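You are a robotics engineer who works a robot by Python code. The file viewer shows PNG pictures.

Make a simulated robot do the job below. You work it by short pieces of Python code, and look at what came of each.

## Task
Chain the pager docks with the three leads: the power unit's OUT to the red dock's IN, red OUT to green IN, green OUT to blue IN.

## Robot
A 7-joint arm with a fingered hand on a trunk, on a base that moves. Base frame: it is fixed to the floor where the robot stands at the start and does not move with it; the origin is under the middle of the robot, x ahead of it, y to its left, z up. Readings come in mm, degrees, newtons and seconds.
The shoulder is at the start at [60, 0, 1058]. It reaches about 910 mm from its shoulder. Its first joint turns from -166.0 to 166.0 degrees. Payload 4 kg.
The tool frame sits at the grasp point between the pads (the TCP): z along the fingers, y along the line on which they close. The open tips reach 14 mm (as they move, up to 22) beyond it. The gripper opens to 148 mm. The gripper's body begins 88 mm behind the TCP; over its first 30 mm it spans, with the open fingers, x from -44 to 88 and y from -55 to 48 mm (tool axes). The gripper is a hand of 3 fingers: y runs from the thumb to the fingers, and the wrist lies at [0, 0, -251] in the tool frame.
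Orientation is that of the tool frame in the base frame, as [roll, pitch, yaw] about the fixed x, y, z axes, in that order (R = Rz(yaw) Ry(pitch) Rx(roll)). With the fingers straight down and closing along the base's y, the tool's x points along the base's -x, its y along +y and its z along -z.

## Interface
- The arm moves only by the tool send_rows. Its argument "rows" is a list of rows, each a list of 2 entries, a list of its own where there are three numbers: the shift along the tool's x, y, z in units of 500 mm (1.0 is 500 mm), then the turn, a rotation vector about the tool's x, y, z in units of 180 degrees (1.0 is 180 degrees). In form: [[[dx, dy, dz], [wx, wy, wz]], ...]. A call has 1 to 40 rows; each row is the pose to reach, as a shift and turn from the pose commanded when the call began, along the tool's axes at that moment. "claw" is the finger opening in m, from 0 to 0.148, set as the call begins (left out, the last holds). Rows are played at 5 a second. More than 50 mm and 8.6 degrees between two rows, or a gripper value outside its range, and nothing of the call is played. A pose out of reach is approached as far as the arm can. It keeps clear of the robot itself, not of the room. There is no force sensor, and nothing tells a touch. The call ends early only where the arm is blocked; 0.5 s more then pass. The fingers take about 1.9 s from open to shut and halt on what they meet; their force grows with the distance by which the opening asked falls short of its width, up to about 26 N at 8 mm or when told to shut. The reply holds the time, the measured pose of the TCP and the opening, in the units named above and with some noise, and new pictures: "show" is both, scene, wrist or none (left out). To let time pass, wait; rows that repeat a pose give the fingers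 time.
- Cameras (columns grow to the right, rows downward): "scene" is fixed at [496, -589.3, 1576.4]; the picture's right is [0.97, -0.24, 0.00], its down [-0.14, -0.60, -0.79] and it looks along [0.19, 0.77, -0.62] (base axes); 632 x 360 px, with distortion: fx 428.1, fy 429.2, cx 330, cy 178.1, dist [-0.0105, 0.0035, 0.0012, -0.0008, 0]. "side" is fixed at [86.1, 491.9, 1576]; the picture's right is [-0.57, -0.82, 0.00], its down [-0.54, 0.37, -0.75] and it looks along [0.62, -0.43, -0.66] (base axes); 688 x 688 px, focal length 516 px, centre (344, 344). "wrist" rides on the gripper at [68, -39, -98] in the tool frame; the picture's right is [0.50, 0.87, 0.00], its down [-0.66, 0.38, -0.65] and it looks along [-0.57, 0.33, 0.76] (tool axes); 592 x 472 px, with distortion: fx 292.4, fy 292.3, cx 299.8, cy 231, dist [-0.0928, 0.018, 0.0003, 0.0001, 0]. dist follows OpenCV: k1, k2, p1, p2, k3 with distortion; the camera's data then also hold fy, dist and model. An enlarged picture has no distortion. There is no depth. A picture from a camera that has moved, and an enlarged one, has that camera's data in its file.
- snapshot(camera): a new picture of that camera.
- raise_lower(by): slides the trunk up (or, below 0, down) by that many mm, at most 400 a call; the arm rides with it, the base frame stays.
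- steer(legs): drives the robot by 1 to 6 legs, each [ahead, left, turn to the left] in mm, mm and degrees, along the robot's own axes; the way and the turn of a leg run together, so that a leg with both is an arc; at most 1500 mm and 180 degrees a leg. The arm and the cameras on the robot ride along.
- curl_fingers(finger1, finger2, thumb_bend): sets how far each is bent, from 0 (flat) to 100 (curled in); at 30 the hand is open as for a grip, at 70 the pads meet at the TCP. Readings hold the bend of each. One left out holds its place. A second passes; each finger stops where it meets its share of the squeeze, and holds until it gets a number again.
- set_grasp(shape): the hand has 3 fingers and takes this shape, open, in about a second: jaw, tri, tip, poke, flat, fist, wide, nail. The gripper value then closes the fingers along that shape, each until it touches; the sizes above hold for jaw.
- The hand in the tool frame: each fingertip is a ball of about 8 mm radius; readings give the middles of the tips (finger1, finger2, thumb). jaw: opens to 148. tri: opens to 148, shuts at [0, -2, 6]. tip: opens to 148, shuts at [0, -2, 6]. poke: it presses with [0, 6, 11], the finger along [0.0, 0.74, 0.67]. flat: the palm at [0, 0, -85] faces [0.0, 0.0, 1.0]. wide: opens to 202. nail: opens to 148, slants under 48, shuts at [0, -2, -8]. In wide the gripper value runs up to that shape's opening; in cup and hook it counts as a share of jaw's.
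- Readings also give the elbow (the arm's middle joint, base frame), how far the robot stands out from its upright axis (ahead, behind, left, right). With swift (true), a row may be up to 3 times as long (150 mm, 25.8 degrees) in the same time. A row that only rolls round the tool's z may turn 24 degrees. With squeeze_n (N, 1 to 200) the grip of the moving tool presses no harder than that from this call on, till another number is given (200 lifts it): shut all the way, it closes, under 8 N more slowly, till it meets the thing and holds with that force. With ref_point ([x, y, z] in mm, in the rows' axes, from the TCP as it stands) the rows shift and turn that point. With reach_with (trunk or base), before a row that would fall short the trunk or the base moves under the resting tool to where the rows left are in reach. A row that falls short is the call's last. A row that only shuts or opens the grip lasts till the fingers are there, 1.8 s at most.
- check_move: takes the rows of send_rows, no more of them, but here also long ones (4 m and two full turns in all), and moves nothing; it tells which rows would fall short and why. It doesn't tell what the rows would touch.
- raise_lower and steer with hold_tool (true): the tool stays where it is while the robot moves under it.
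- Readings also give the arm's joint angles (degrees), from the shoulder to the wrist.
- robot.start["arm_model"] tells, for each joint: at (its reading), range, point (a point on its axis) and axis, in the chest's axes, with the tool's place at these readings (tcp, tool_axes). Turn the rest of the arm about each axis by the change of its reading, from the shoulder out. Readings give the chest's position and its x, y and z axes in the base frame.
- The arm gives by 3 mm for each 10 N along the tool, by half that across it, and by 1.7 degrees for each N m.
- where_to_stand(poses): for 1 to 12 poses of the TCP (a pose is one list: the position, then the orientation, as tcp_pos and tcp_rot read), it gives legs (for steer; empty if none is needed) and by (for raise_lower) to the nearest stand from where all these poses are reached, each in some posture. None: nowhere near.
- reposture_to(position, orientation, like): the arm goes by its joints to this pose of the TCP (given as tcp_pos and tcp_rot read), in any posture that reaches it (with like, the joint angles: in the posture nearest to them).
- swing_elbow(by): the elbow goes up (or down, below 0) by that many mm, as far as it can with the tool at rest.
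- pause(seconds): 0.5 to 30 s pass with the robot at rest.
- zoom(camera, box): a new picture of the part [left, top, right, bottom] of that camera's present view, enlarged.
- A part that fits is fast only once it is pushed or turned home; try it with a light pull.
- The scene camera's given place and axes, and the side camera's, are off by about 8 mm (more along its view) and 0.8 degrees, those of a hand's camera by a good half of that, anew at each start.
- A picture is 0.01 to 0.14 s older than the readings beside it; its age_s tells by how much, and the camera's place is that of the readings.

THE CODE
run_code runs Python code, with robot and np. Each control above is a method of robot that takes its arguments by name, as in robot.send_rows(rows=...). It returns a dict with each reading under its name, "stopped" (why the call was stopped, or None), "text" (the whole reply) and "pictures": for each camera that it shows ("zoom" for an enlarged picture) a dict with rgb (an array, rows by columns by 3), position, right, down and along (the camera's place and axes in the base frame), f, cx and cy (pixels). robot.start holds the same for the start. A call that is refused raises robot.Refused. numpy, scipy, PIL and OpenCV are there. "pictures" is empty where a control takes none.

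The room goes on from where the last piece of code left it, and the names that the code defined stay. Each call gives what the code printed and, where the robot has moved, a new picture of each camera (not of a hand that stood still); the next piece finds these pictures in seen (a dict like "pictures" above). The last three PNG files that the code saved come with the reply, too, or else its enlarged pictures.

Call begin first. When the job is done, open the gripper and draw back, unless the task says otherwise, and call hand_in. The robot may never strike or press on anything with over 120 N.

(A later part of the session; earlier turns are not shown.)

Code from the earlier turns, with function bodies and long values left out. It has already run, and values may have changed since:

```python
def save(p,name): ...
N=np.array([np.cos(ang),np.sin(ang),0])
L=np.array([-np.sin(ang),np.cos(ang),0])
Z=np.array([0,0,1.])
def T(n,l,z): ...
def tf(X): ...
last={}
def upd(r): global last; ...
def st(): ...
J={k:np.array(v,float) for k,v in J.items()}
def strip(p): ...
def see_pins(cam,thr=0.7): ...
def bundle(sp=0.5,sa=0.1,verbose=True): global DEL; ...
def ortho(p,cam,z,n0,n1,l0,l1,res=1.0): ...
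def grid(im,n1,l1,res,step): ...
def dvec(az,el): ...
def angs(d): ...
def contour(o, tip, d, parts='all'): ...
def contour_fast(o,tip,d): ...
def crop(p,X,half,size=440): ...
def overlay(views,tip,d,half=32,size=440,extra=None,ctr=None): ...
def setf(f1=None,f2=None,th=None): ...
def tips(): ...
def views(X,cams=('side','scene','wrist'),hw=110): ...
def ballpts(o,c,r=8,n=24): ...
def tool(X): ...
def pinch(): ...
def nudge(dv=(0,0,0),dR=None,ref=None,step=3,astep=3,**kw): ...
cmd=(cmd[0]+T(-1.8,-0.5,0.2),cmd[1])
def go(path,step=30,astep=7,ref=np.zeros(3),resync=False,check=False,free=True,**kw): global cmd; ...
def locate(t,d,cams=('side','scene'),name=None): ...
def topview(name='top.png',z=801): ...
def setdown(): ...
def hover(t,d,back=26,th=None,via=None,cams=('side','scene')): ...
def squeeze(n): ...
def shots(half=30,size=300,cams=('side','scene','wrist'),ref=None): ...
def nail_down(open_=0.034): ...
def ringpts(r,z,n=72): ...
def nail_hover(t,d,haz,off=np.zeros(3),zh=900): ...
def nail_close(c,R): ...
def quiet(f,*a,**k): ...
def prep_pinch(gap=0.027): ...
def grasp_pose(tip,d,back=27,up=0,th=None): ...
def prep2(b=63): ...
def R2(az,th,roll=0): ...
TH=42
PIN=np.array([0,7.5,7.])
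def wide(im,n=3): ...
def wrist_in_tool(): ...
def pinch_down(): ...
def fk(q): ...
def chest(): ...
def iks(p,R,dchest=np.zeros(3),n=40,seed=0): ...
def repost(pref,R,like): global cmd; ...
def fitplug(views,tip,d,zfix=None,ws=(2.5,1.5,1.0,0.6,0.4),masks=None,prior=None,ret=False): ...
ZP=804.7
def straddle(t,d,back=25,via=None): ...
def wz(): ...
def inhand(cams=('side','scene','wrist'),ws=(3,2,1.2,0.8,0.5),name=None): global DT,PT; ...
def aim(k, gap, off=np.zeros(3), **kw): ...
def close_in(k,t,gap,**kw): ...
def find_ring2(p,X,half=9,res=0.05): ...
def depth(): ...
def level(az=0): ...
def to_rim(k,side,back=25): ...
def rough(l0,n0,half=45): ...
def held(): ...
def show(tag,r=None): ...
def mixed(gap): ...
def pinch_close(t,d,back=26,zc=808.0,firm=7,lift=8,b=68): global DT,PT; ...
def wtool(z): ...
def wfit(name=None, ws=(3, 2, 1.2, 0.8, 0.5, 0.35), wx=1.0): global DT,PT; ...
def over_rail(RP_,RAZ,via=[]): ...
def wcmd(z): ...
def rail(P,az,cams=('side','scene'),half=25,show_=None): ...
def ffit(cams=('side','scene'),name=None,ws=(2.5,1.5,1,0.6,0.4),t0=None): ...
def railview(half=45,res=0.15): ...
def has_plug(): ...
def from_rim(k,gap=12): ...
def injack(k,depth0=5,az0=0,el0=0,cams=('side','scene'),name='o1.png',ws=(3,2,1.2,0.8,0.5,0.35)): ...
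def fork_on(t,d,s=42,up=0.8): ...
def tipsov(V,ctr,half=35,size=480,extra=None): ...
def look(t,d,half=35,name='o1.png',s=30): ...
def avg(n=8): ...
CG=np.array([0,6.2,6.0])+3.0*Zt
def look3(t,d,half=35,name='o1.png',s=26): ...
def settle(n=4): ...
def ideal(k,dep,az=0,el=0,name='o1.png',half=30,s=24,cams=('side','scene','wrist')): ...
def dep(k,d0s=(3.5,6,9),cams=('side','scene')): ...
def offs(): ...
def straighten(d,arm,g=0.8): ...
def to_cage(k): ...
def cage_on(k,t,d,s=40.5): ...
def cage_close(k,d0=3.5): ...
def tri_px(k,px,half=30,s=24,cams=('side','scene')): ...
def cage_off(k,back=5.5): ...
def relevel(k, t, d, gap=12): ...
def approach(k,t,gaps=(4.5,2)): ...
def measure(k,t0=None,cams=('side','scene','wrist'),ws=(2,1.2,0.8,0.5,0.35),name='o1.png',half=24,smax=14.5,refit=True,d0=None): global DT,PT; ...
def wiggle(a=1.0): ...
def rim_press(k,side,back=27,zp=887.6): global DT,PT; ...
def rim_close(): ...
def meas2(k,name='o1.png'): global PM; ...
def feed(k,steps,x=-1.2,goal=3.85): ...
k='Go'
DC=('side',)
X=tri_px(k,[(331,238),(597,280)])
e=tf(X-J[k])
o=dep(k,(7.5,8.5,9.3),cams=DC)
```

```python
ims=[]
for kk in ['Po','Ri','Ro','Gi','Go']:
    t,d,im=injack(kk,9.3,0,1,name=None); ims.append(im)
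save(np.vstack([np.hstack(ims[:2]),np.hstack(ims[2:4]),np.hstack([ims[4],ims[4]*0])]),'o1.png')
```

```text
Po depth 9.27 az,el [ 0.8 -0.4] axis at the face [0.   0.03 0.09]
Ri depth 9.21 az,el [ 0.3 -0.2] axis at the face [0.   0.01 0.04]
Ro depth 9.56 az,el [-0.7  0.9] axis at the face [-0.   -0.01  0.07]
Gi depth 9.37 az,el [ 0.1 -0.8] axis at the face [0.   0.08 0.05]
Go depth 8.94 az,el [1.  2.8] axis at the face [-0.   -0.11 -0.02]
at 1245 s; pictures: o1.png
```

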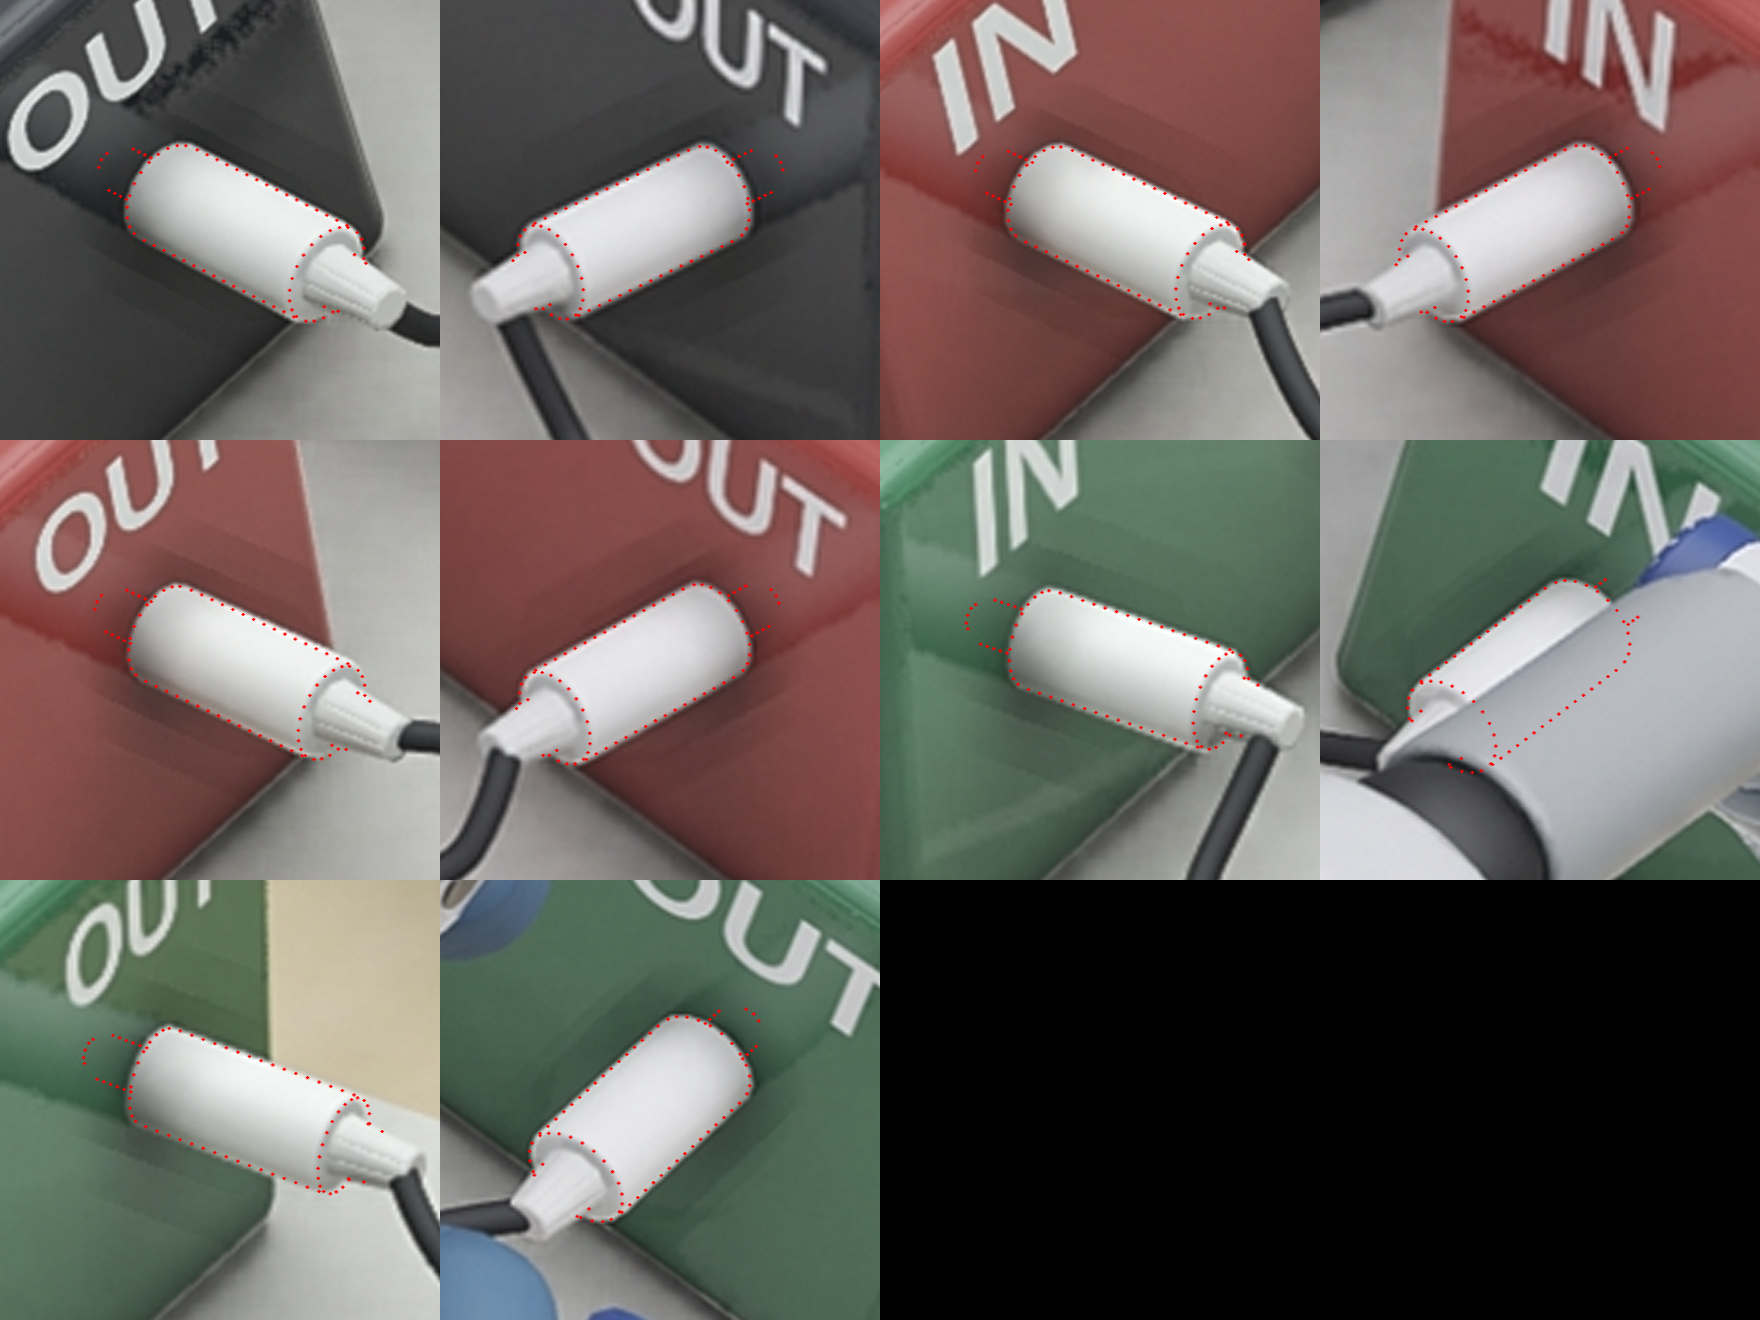

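```python
squeeze(5); quiet(setf,62,62,60); settle()
t,d,im=injack(k,9.0,1,3,name=None)
cage_on(k,t,d,s=40)
cage_close(k,9.0); print([tf(cmd[0]+cmd[1]@np.array(x)-J[k]) for x in last['fingertips']])
```

```text
bend [62.0, 62.0, 60.0] [[20.7, 10.8, 5.4], [-19.7, 11.1, 6.7], [0.2, -27.1, 6.4]]
Go depth 8.94 az,el [1.  2.8] axis at the face [-0.   -0.11 -0.01]
every row is in reach
fingertips at the last pose, as now bent (base frame): [[1014.0, -132.0, 827.0], [998.0, -96.0, 827.0], [1021.0, -108.0, 862.0]]
tcp(n,l,z) [ 871.28 -514.46  840.1 ] err [-0.55 -0.47  0.15] [-0.14  0.21 -0.21] q [74.8, 83.4, 63.5, 84.8, 8.8, -5.5, 93.5] trunk [-493.0, 97.0]
bend [68.0, 67.0, 66.0] [[10.8, 5.6, 6.2], [-10.6, 4.8, 5.8], [0.6, -15.8, 6.3]]
bend [68.0, 67.0, 69.0] [[10.8, 5.6, 6.2], [-10.6, 4.8, 5.8], [-0.2, -10.8, 7.4]]
tcp(n,l,z) [ 871.68 -512.56  841.6 ] err [-0.76  0.55  0.15] [-0.2  0.3 -0.3] q [74.7, 83.3, 63.5, 84.9, 8.9, -5.6, 93.5] trunk [-493.0, 97.0]
[array([-30.07, -10.76,  -2.54]), array([-30.09,  10.64,  -1.65]), array([-22.05,   0.24,  11.82])]
at 1260 s; pictures: scene, wrist, side, o1.png
```

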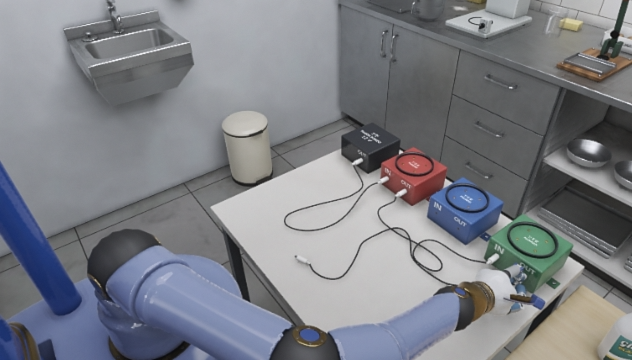

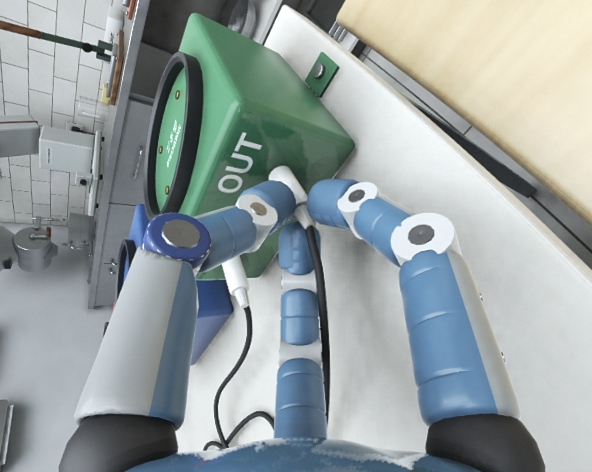

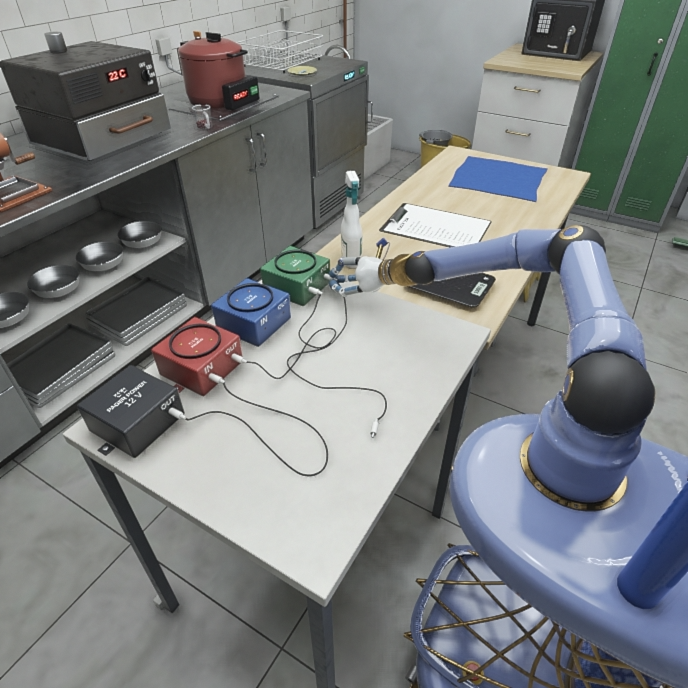

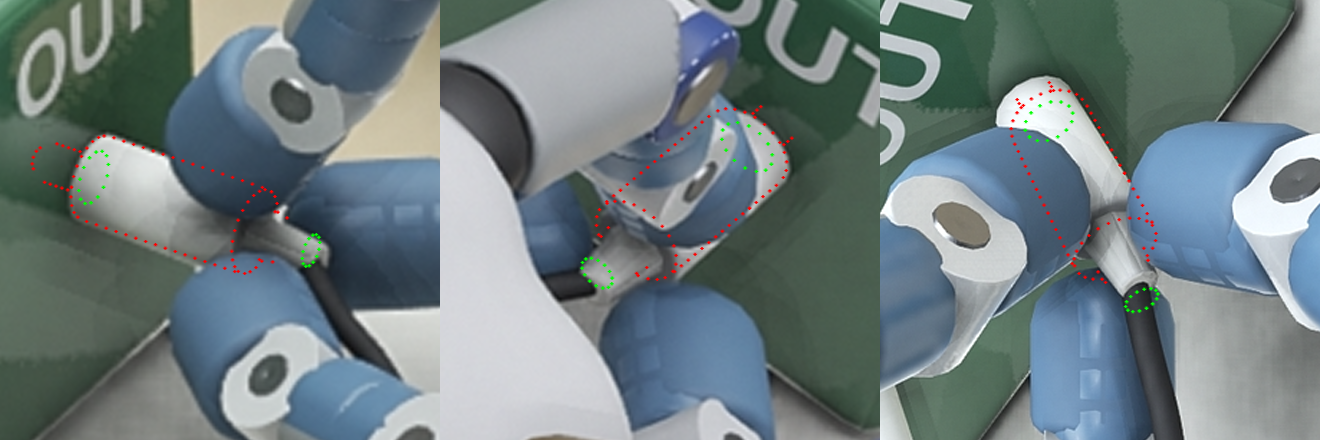

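```python
nudge(Z*2.0+N*1,ref=CG,free=False,step=1.2,squeeze_n=26); setf(69.2,69.2,68.6); st()
ideal(k,9.4,name='o2.png')
nudge(N*3.5,ref=CG,free=False,step=1.3); upd(robot.pause(seconds=0.5)); st(); print(last['bend'],last['fingertips'])
ideal(k,9.4)
```

```text
bend [68.0, 69.0, 68.0] tips [[10.1, 3.6, 5.7], [-7.7, 3.9, 6.3], [0.2, -11.7, 5.5]]
tcp(n,l,z) [ 872.89 -512.55  843.3 ] err [-0.55  0.56 -0.15] [-0.2  0.3 -0.3] q [74.5, 82.9, 63.4, 84.9, 9.2, -5.6, 93.7] trunk [-493.0, 97.0]
tcp(n,l,z) [ 874.67 -513.23  844.1 ] err [-2.27 -0.12  0.65] [-0.2  0.4 -0.5] q [74.1, 82.7, 63.2, 84.4, 9.5, -5.4, 93.8] trunk [-493.0, 97.0]
[69.0, 68.0, 68.0] [[8.1, 5.1, 5.8], [-11.0, 5.1, 7.4], [0.2, -11.7, 5.5]]
at 1263 s; pictures: scene, wrist, side, o2.png, o1.png
```

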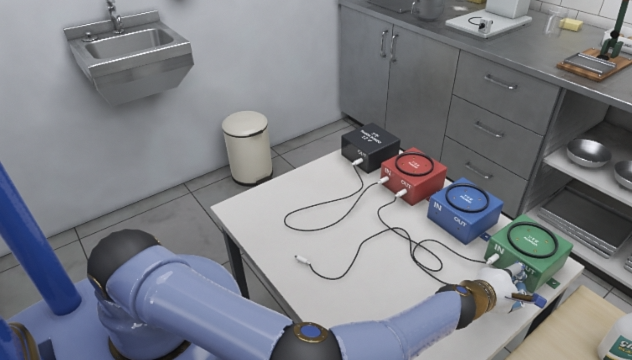

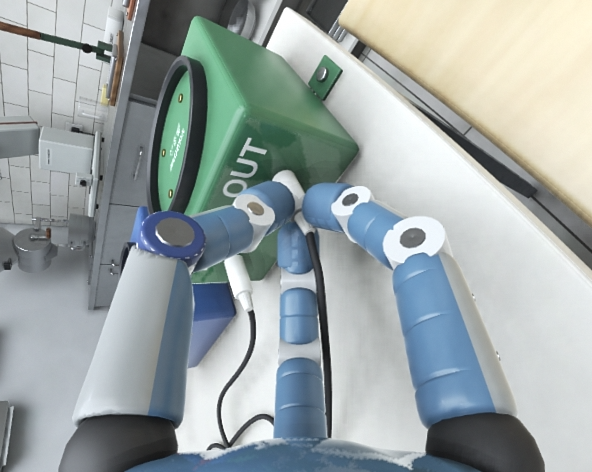

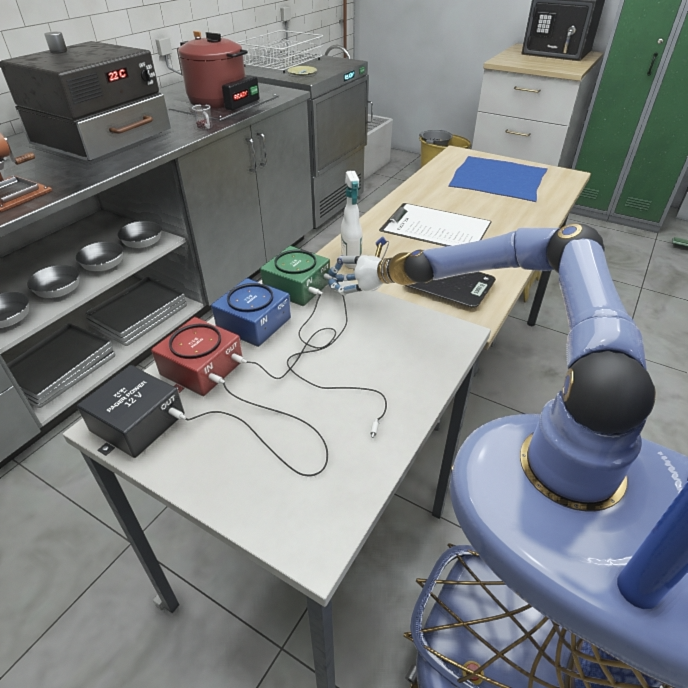

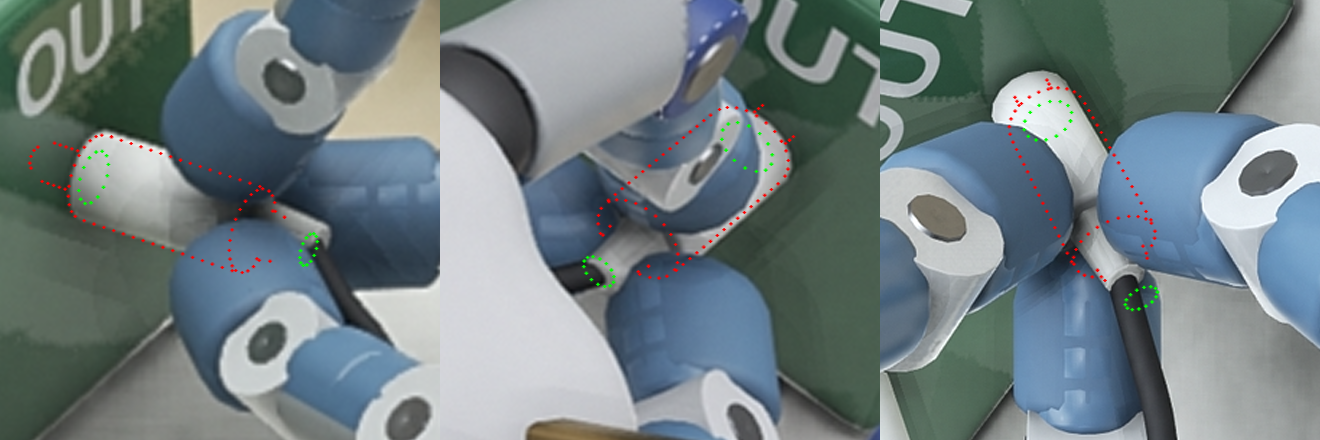

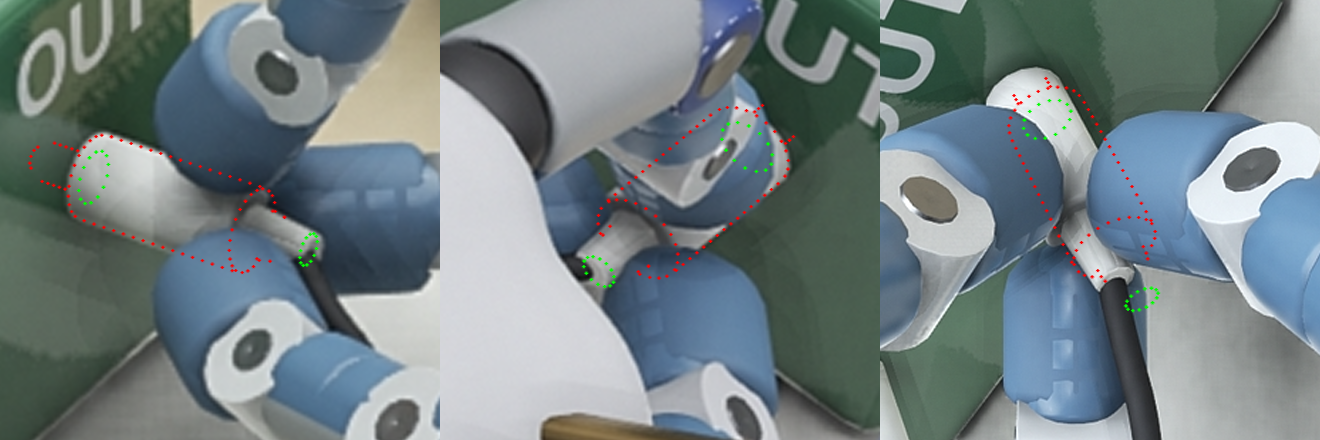

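```python
nudge(N*3,ref=CG,free=False,step=1.3); upd(robot.pause(seconds=0.5)); st(); print(last['bend'],last['fingertips'])
ideal(k,9.4,name='o2.png')
cage_off(k,back=4)
```

```text
tcp(n,l,z) [ 875.43 -512.26  843.8 ] err [-4.51  0.86  0.35] [ 0.1 -0.  -0.1] q [74.3, 83.4, 63.7, 84.2, 9.1, -5.2, 93.5] trunk [-493.0, 97.0]
[68.0, 69.0, 68.0] [[11.5, 5.2, 5.7], [-8.4, 5.2, 6.6], [0.2, -11.7, 5.5]]
tcp(n,l,z) [ 873.98 -511.83  844.6 ] err [-1.96  1.28  1.15] [ 0.1 -0.  -0. ] q [74.6, 83.3, 63.8, 84.5, 9.1, -5.0, 93.3] trunk [-493.0, 97.0]
bend [61.0, 61.0, 60.0] [[21.8, 11.9, 5.0], [-21.8, 12.8, 5.5], [0.3, -26.9, 6.3]]
tcp(n,l,z) [ 795.1  -511.74  922.8 ] err [-0.63  1.03 -0.49] [ 0.07 -0.07 -0.07] q [88.6, 70.5, 67.5, 103.1, 13.3, -6.0, 95.1] trunk [-493.0, 97.0]
Go depth 9.23 az,el [-1.2  0.3] axis at the face [-0.   -0.02  0.06]
at 1270 s; pictures: scene, wrist, side, o2.png, o1.png
```

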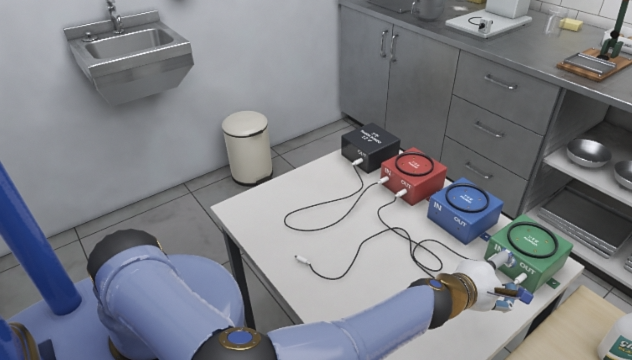

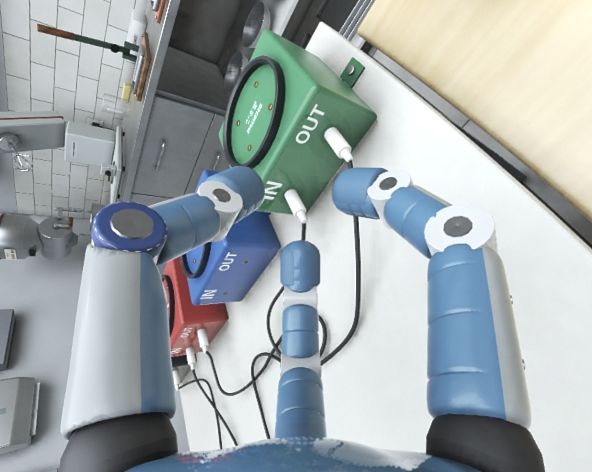

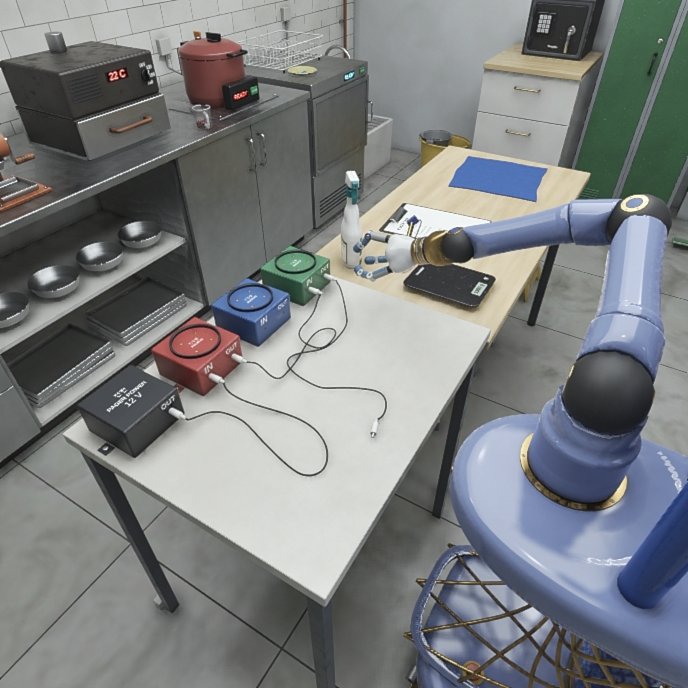

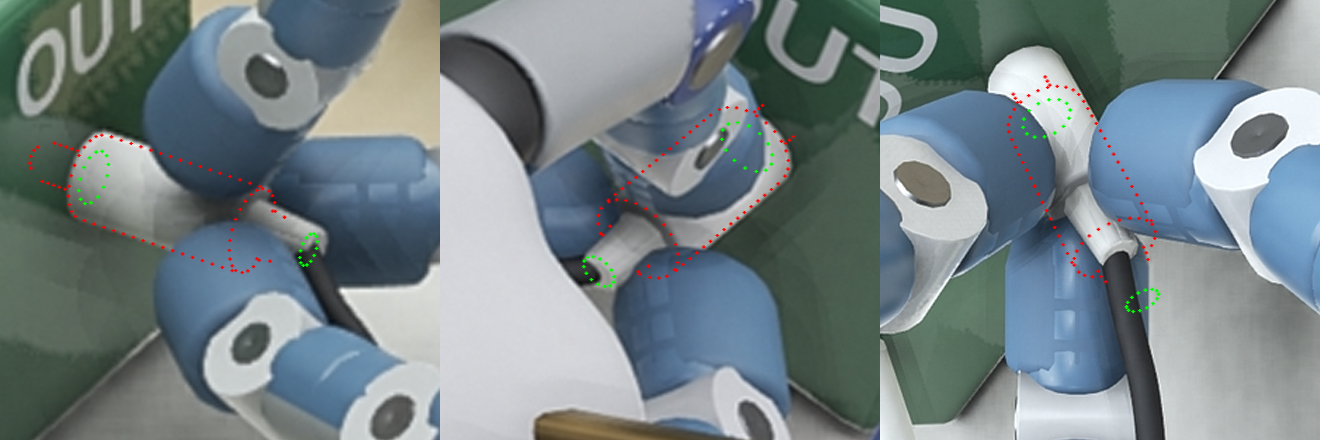

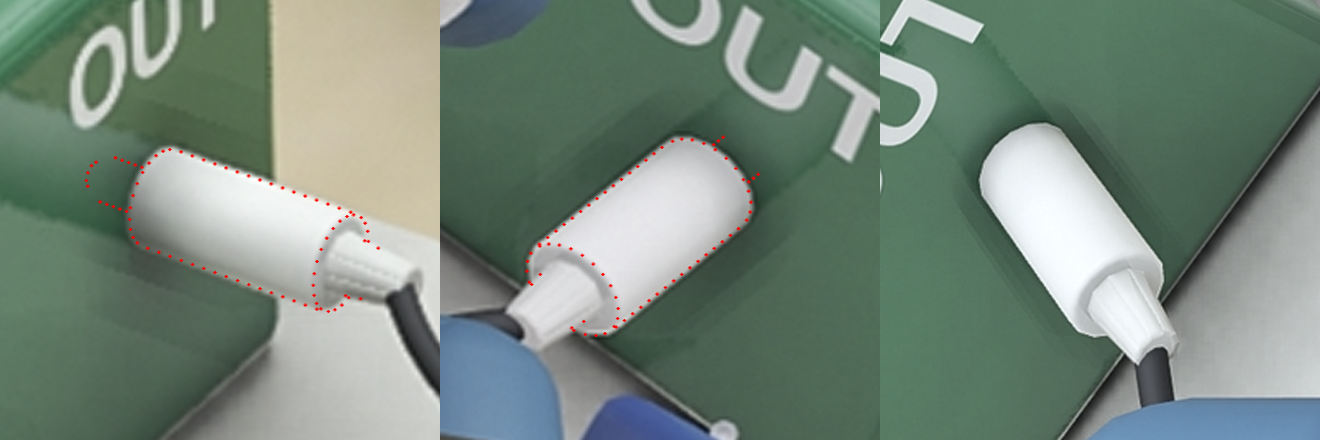

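```python
p=cmd[0]+cmd[1]@PIN
path=[(p+Z*50-N*20,cmd[1]),(T(760,-470,1000),R2(0,48))]
s=go(path,ref=PIN,check=True); print(s)
if 'every row' in s:
    go(path,ref=PIN,step=20,astep=6); st()
    prep2()
    topview(name='o2.png')
    t,d,im=locate(T(560,-139,ZP),dvec(108,0),name='o1.png')
```

```text
every row is in reach
fingertips at the last pose, as now bent (base frame): [[890.0, -140.0, 997.0], [873.0, -102.0, 997.0], [906.0, -111.0, 1026.0]]
tcp(n,l,z) [ 760.1 -468.9 1011.9] err [0.21 0.83 1.23] [-0.14 -0.14 -0.07] q [76.9, 31.6, 49.8, 105.4, 22.0, 14.5, 119.8] trunk [-493.0, 97.0]
bend [63.0, 63.0, 100.0] tips [[17.8, 10.0, 6.3], [-18.3, 10.7, 6.0], [-0.6, 28.3, -39.5]]
plug [ 558.85 -137.51  804.7 ] [108.8   0. ]
at 1280 s; pictures: scene, wrist, side, o2.png, o1.png
```

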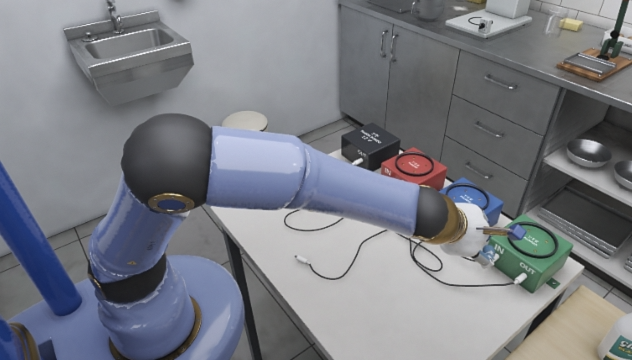

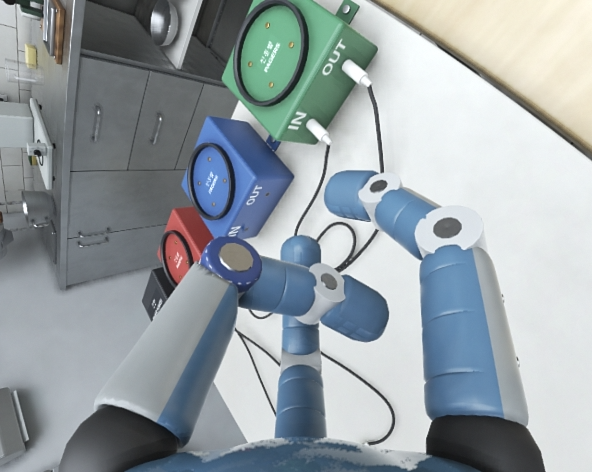

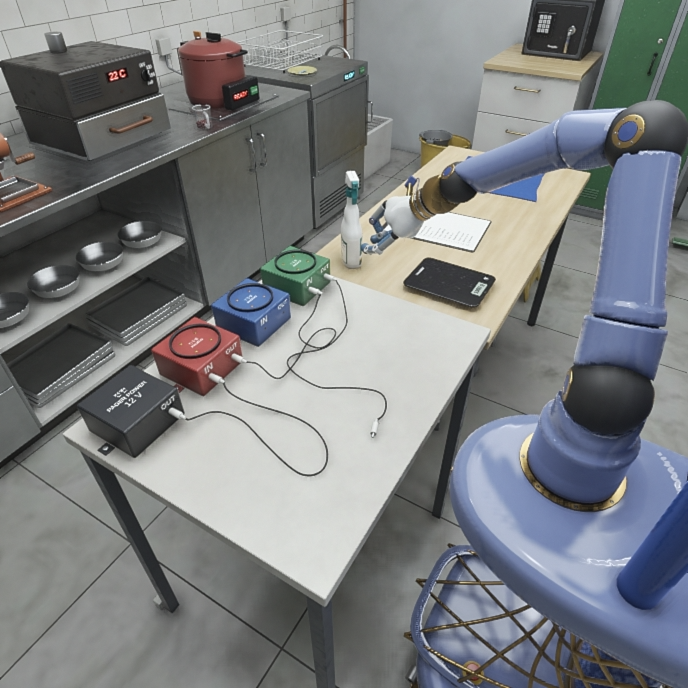

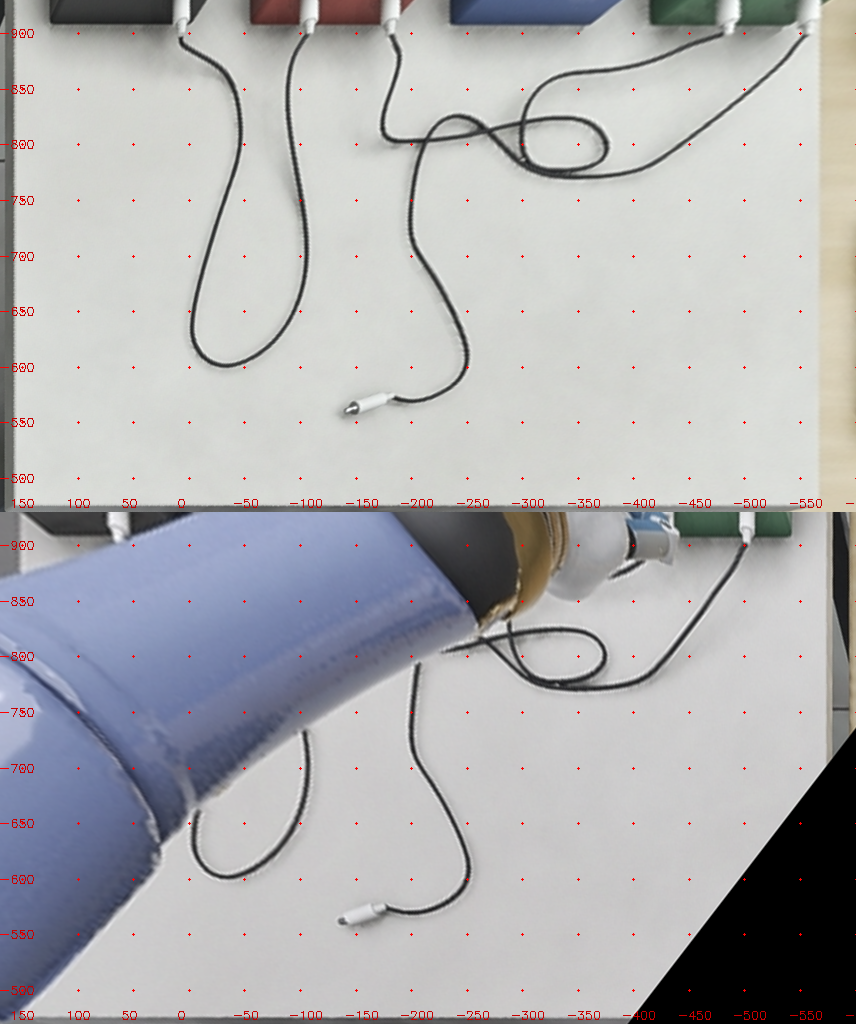

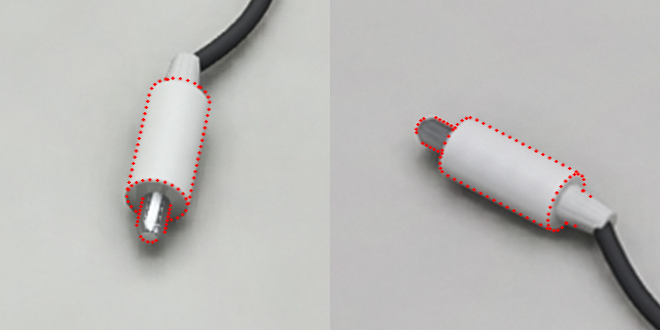

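```python
p,R=grasp_pose(t,d,back=25,up=0)
pth=[(T(700,-350,990),R2(30,TH)),(T(620,-250,950),R2(75,TH)),(p+Z*100-d*10,R),(p+Z*3,R),(p+Z*15,R),(T(600,-150,818),R2(75,TH)),(T(660,-150,818),R2(35,TH)),(T(730,-165,820),R2(0,TH)),(T(820,-220,860),R2(0,TH)),(T(971,-248,895),R2(0,TH))]
for n_ in (3,5,8,10): print(n_,go(pth[:n_],ref=PIN,check=True))
```

```text
3 every row is in reach
fingertips at the last pose, as now bent (base frame): [[605.0, 86.0, 903.0], [579.0, 61.0, 902.0], [621.0, 42.0, 924.0]]
5 every row is in reach
fingertips at the last pose, as now bent (base frame): [[598.0, 94.0, 818.0], [572.0, 68.0, 817.0], [615.0, 49.0, 840.0]]
8 every row is in reach
fingertips at the last pose, as now bent (base frame): [[739.0, 129.0, 818.0], [723.0, 161.0, 818.0], [692.0, 127.0, 840.0]]
10 every row is in reach
fingertips at the last pose, as now bent (base frame): [[993.0, 151.0, 893.0], [977.0, 184.0, 893.0], [946.0, 150.0, 915.0]]
at 1280 s; pictures: scene, wrist, side
```

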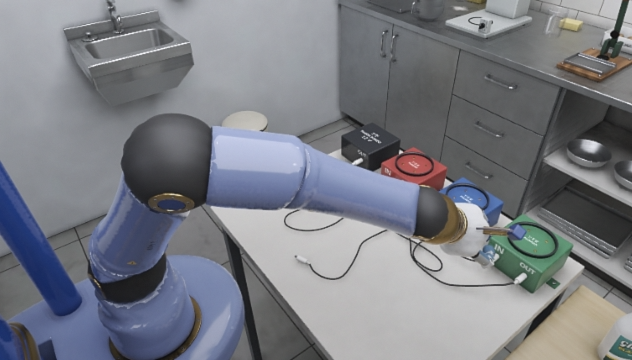

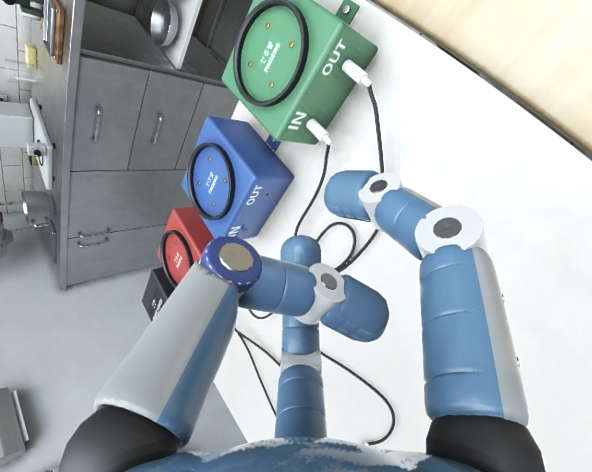

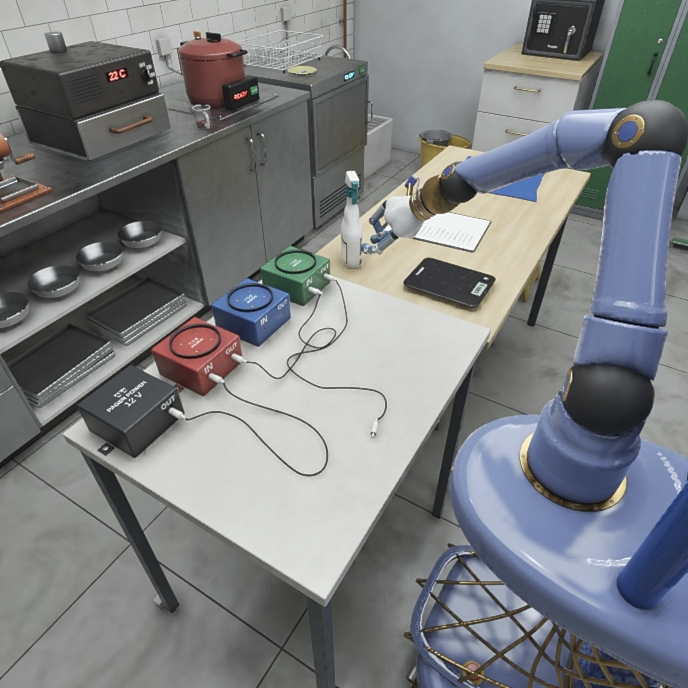

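```python
go(pth[:3],ref=PIN,step=20,astep=6); st(); print('elbow',tf(np.array(last['elbow'])))
t2,d2,im2=straddle(t,d,back=25)
save(np.hstack([im,im2]),'o1.png')
```

```text
tcp(n,l,z) [ 569.8  -171.27  913.2 ] err [-0.03 -1.1  -1.29] [ 0.07 -0.2  -0.08] q [68.8, 50.5, 66.2, 114.5, -8.2, 61.0, 71.2] trunk [-493.0, 97.0]
elbow [ 357.07 -429.02 1260.1 ]
tcp(n,l,z) [ 566.11 -159.88  830.  ] err [-0.38  0.33  0.11] [ 0.02 -0.07 -0.18] q [62.7, 58.5, 57.0, 116.2, -14.1, 50.7, 69.8] trunk [-493.0, 97.0]
plug [ 557.99 -136.42  804.7 ] [108.9   0. ]
commanded frame [ 558.25 -136.65  804.7 ]
at 1288 s; pictures: scene, wrist, side, o1.png
```

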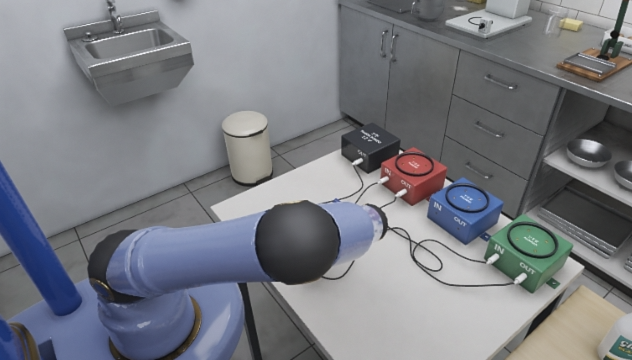

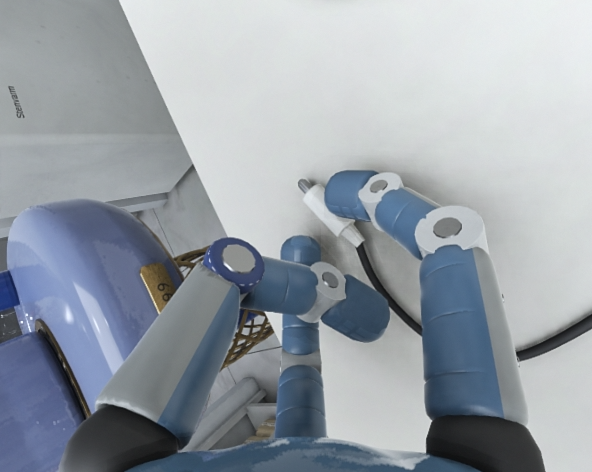

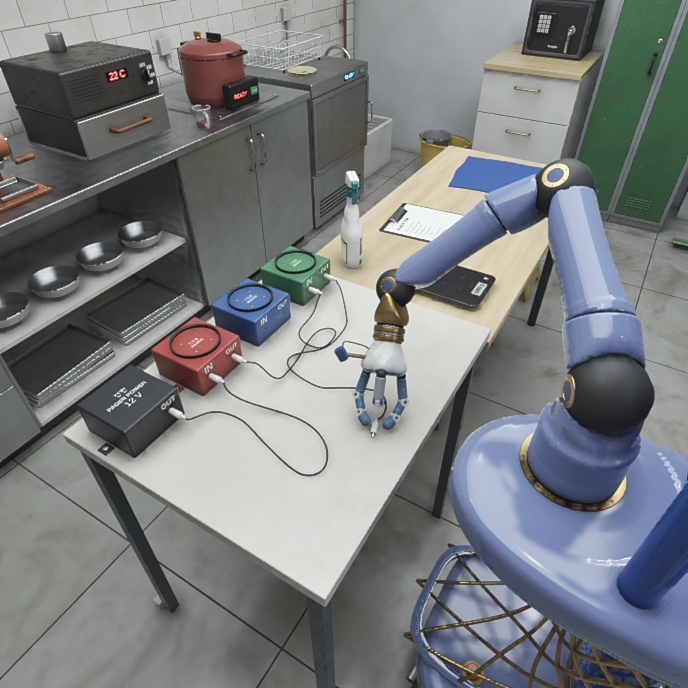

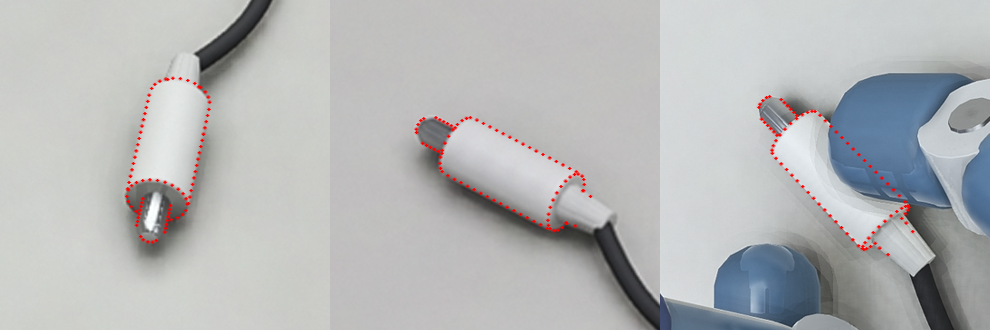

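```python
pinch_close((t+t2)/2,(d+d2)/np.linalg.norm(d+d2),back=24.5,zc=807.6)
st()
```

```text
tcp(n,l,z) [ 567.24 -159.07  819.5 ] err [1.06 0.35 1.68] [ 0.03 -0.09  0.24] q [61.6, 59.7, 55.7, 115.6, -14.8, 50.0, 69.3] trunk [-493.0, 97.0]
bend [66.0, 66.0, 100.0] tips [[13.4, 8.3, 5.8], [-12.8, 7.9, 5.9], [-0.1, 29.0, -40.6]]
bend [66.0, 67.0, 100.0] tips [[12.0, 7.1, 7.0], [-10.8, 7.1, 7.4], [0.3, 28.4, -39.1]]
[ 567.01 -159.88  808.88]
bend [67.0, 67.0, 100.0] tips [[12.0, 6.4, 6.1], [-12.0, 5.6, 6.1], [0.2, 26.8, -40.7]]
wrist fit: in tool [ -2.07 -10.33  27.78] [-0.04 -0.76  0.65] az,el [111.2   1.1]
pinch 26.6 mm behind the tip, 5.7 mm above the axis; tips apart 24.0
tcp(n,l,z) [ 565.57 -158.65  826.  ] err [-0.62  0.77  0.18] [0.   0.   0.24] q [62.4, 59.4, 56.8, 116.0, -15.1, 50.6, 70.1] trunk [-493.0, 97.0]
at 1294 s; pictures: scene, wrist, side, o3.png
```

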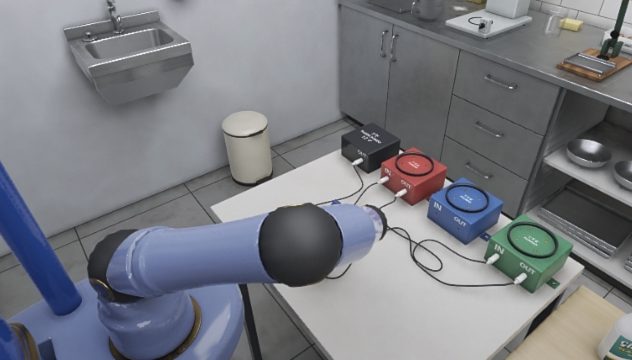

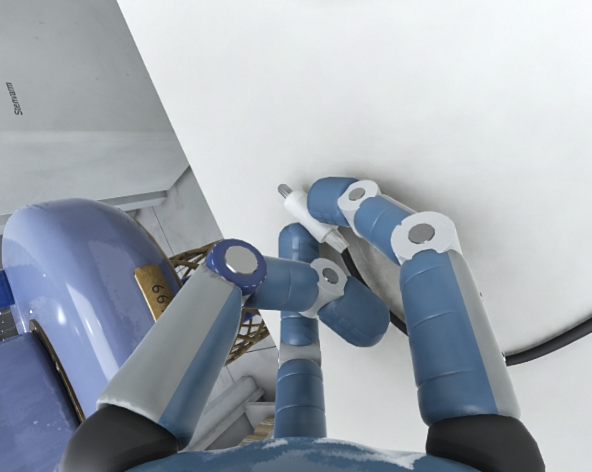

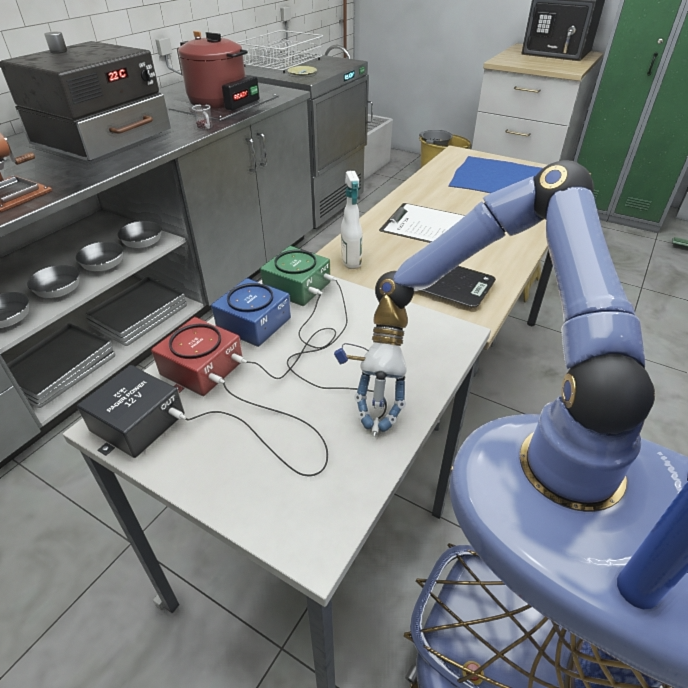

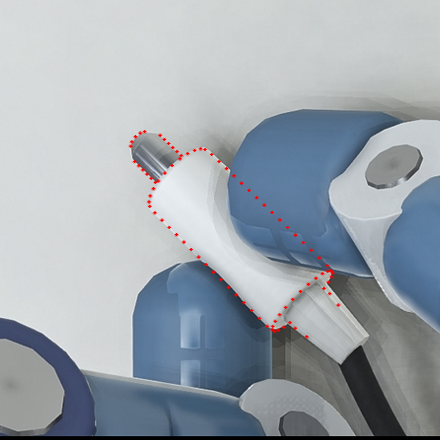

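```python
path=[(T(600,-150,817),R2(75,TH)),(T(660,-150,817),R2(35,TH)),(T(725,-158,818),R2(-2,TH))]
go(path,ref=PIN,step=6,astep=2.5); upd(robot.pause(seconds=0.5)); st(); print(last['bend'],last['fingertips'])
wfit(name='o3.png'); depth()
```

```text
tcp(n,l,z) [ 724.66 -157.57  830.4 ] err [-0.92  0.35  1.66] [-0.11 -0.13  0.31] q [40.2, 49.9, 54.0, 132.9, 42.1, -46.3, 121.3] trunk [-493.0, 97.0]
[67.0, 67.0, 100.0] [[11.1, 5.3, 5.8], [-10.5, 7.5, 6.0], [0.2, 26.8, -40.7]]
wrist fit: in tool [-1.56 -9.71 26.85] [-0.07 -0.74  0.67] az,el [ 2.4 -0.4]
pinch 26.1 mm behind the tip, 4.5 mm above the axis; tips apart 21.6
at 1305 s; pictures: scene, wrist, side, o3.png
```

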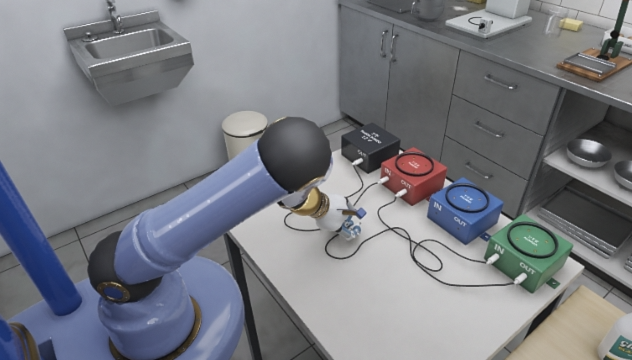

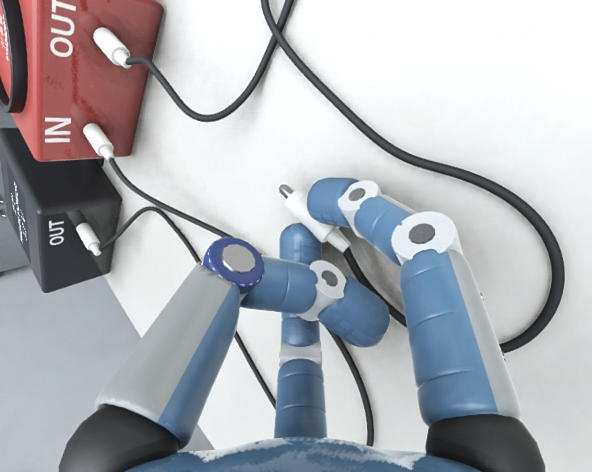

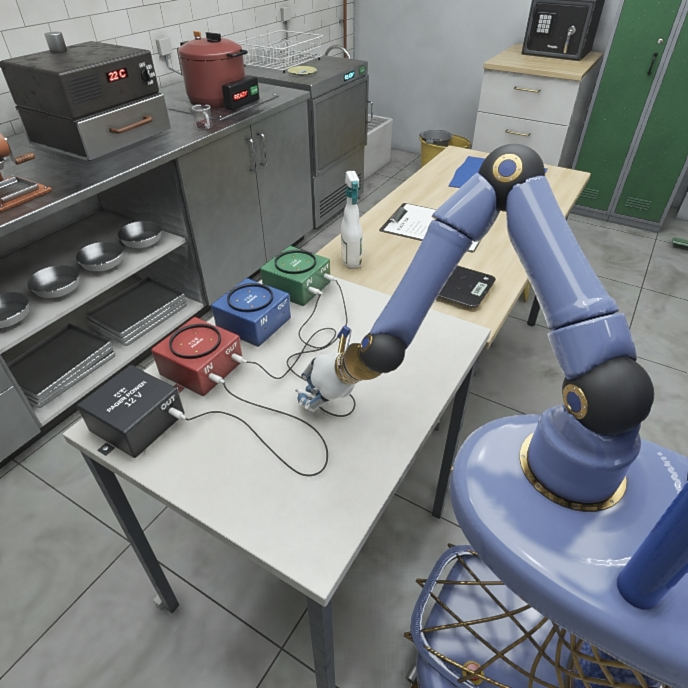

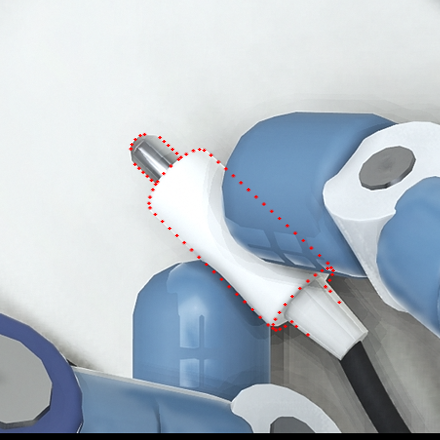

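```python
path=[(T(760,-180,826),R2(-2,TH)),(T(800,-225,828),R2(-2,TH)),(T(835,-246,830),R2(-2,TH))]
s=go(path,ref=PIN,check=True); print(s)
go(path,ref=PIN,step=6,astep=2.5); upd(robot.pause(seconds=0.5)); st(); print(last['bend'],last['fingertips'])
wfit(name='o3.png'); depth()
```

```text
every row is in reach
fingertips at the last pose, as now bent (base frame): [[867.0, 106.0, 831.0], [858.0, 126.0, 830.0], [820.0, 99.0, 852.0]]
tcp(n,l,z) [ 836.13 -245.51  841.4 ] err [0.21 0.4  0.91] [-0.21 -0.09  0.15] q [40.0, 50.8, 44.0, 109.5, 52.3, -24.6, 102.2] trunk [-493.0, 97.0]
[67.0, 67.0, 100.0] [[11.1, 5.3, 5.8], [-10.5, 7.5, 6.0], [0.2, 26.8, -40.7]]
wrist fit: in tool [-2.86 -9.08 29.23] [-0.03 -0.77  0.63] az,el [0.3 2.7]
pinch 26.9 mm behind the tip, 8.2 mm above the axis; tips apart 21.6
at 1311 s; pictures: scene, wrist, side, o3.png
```

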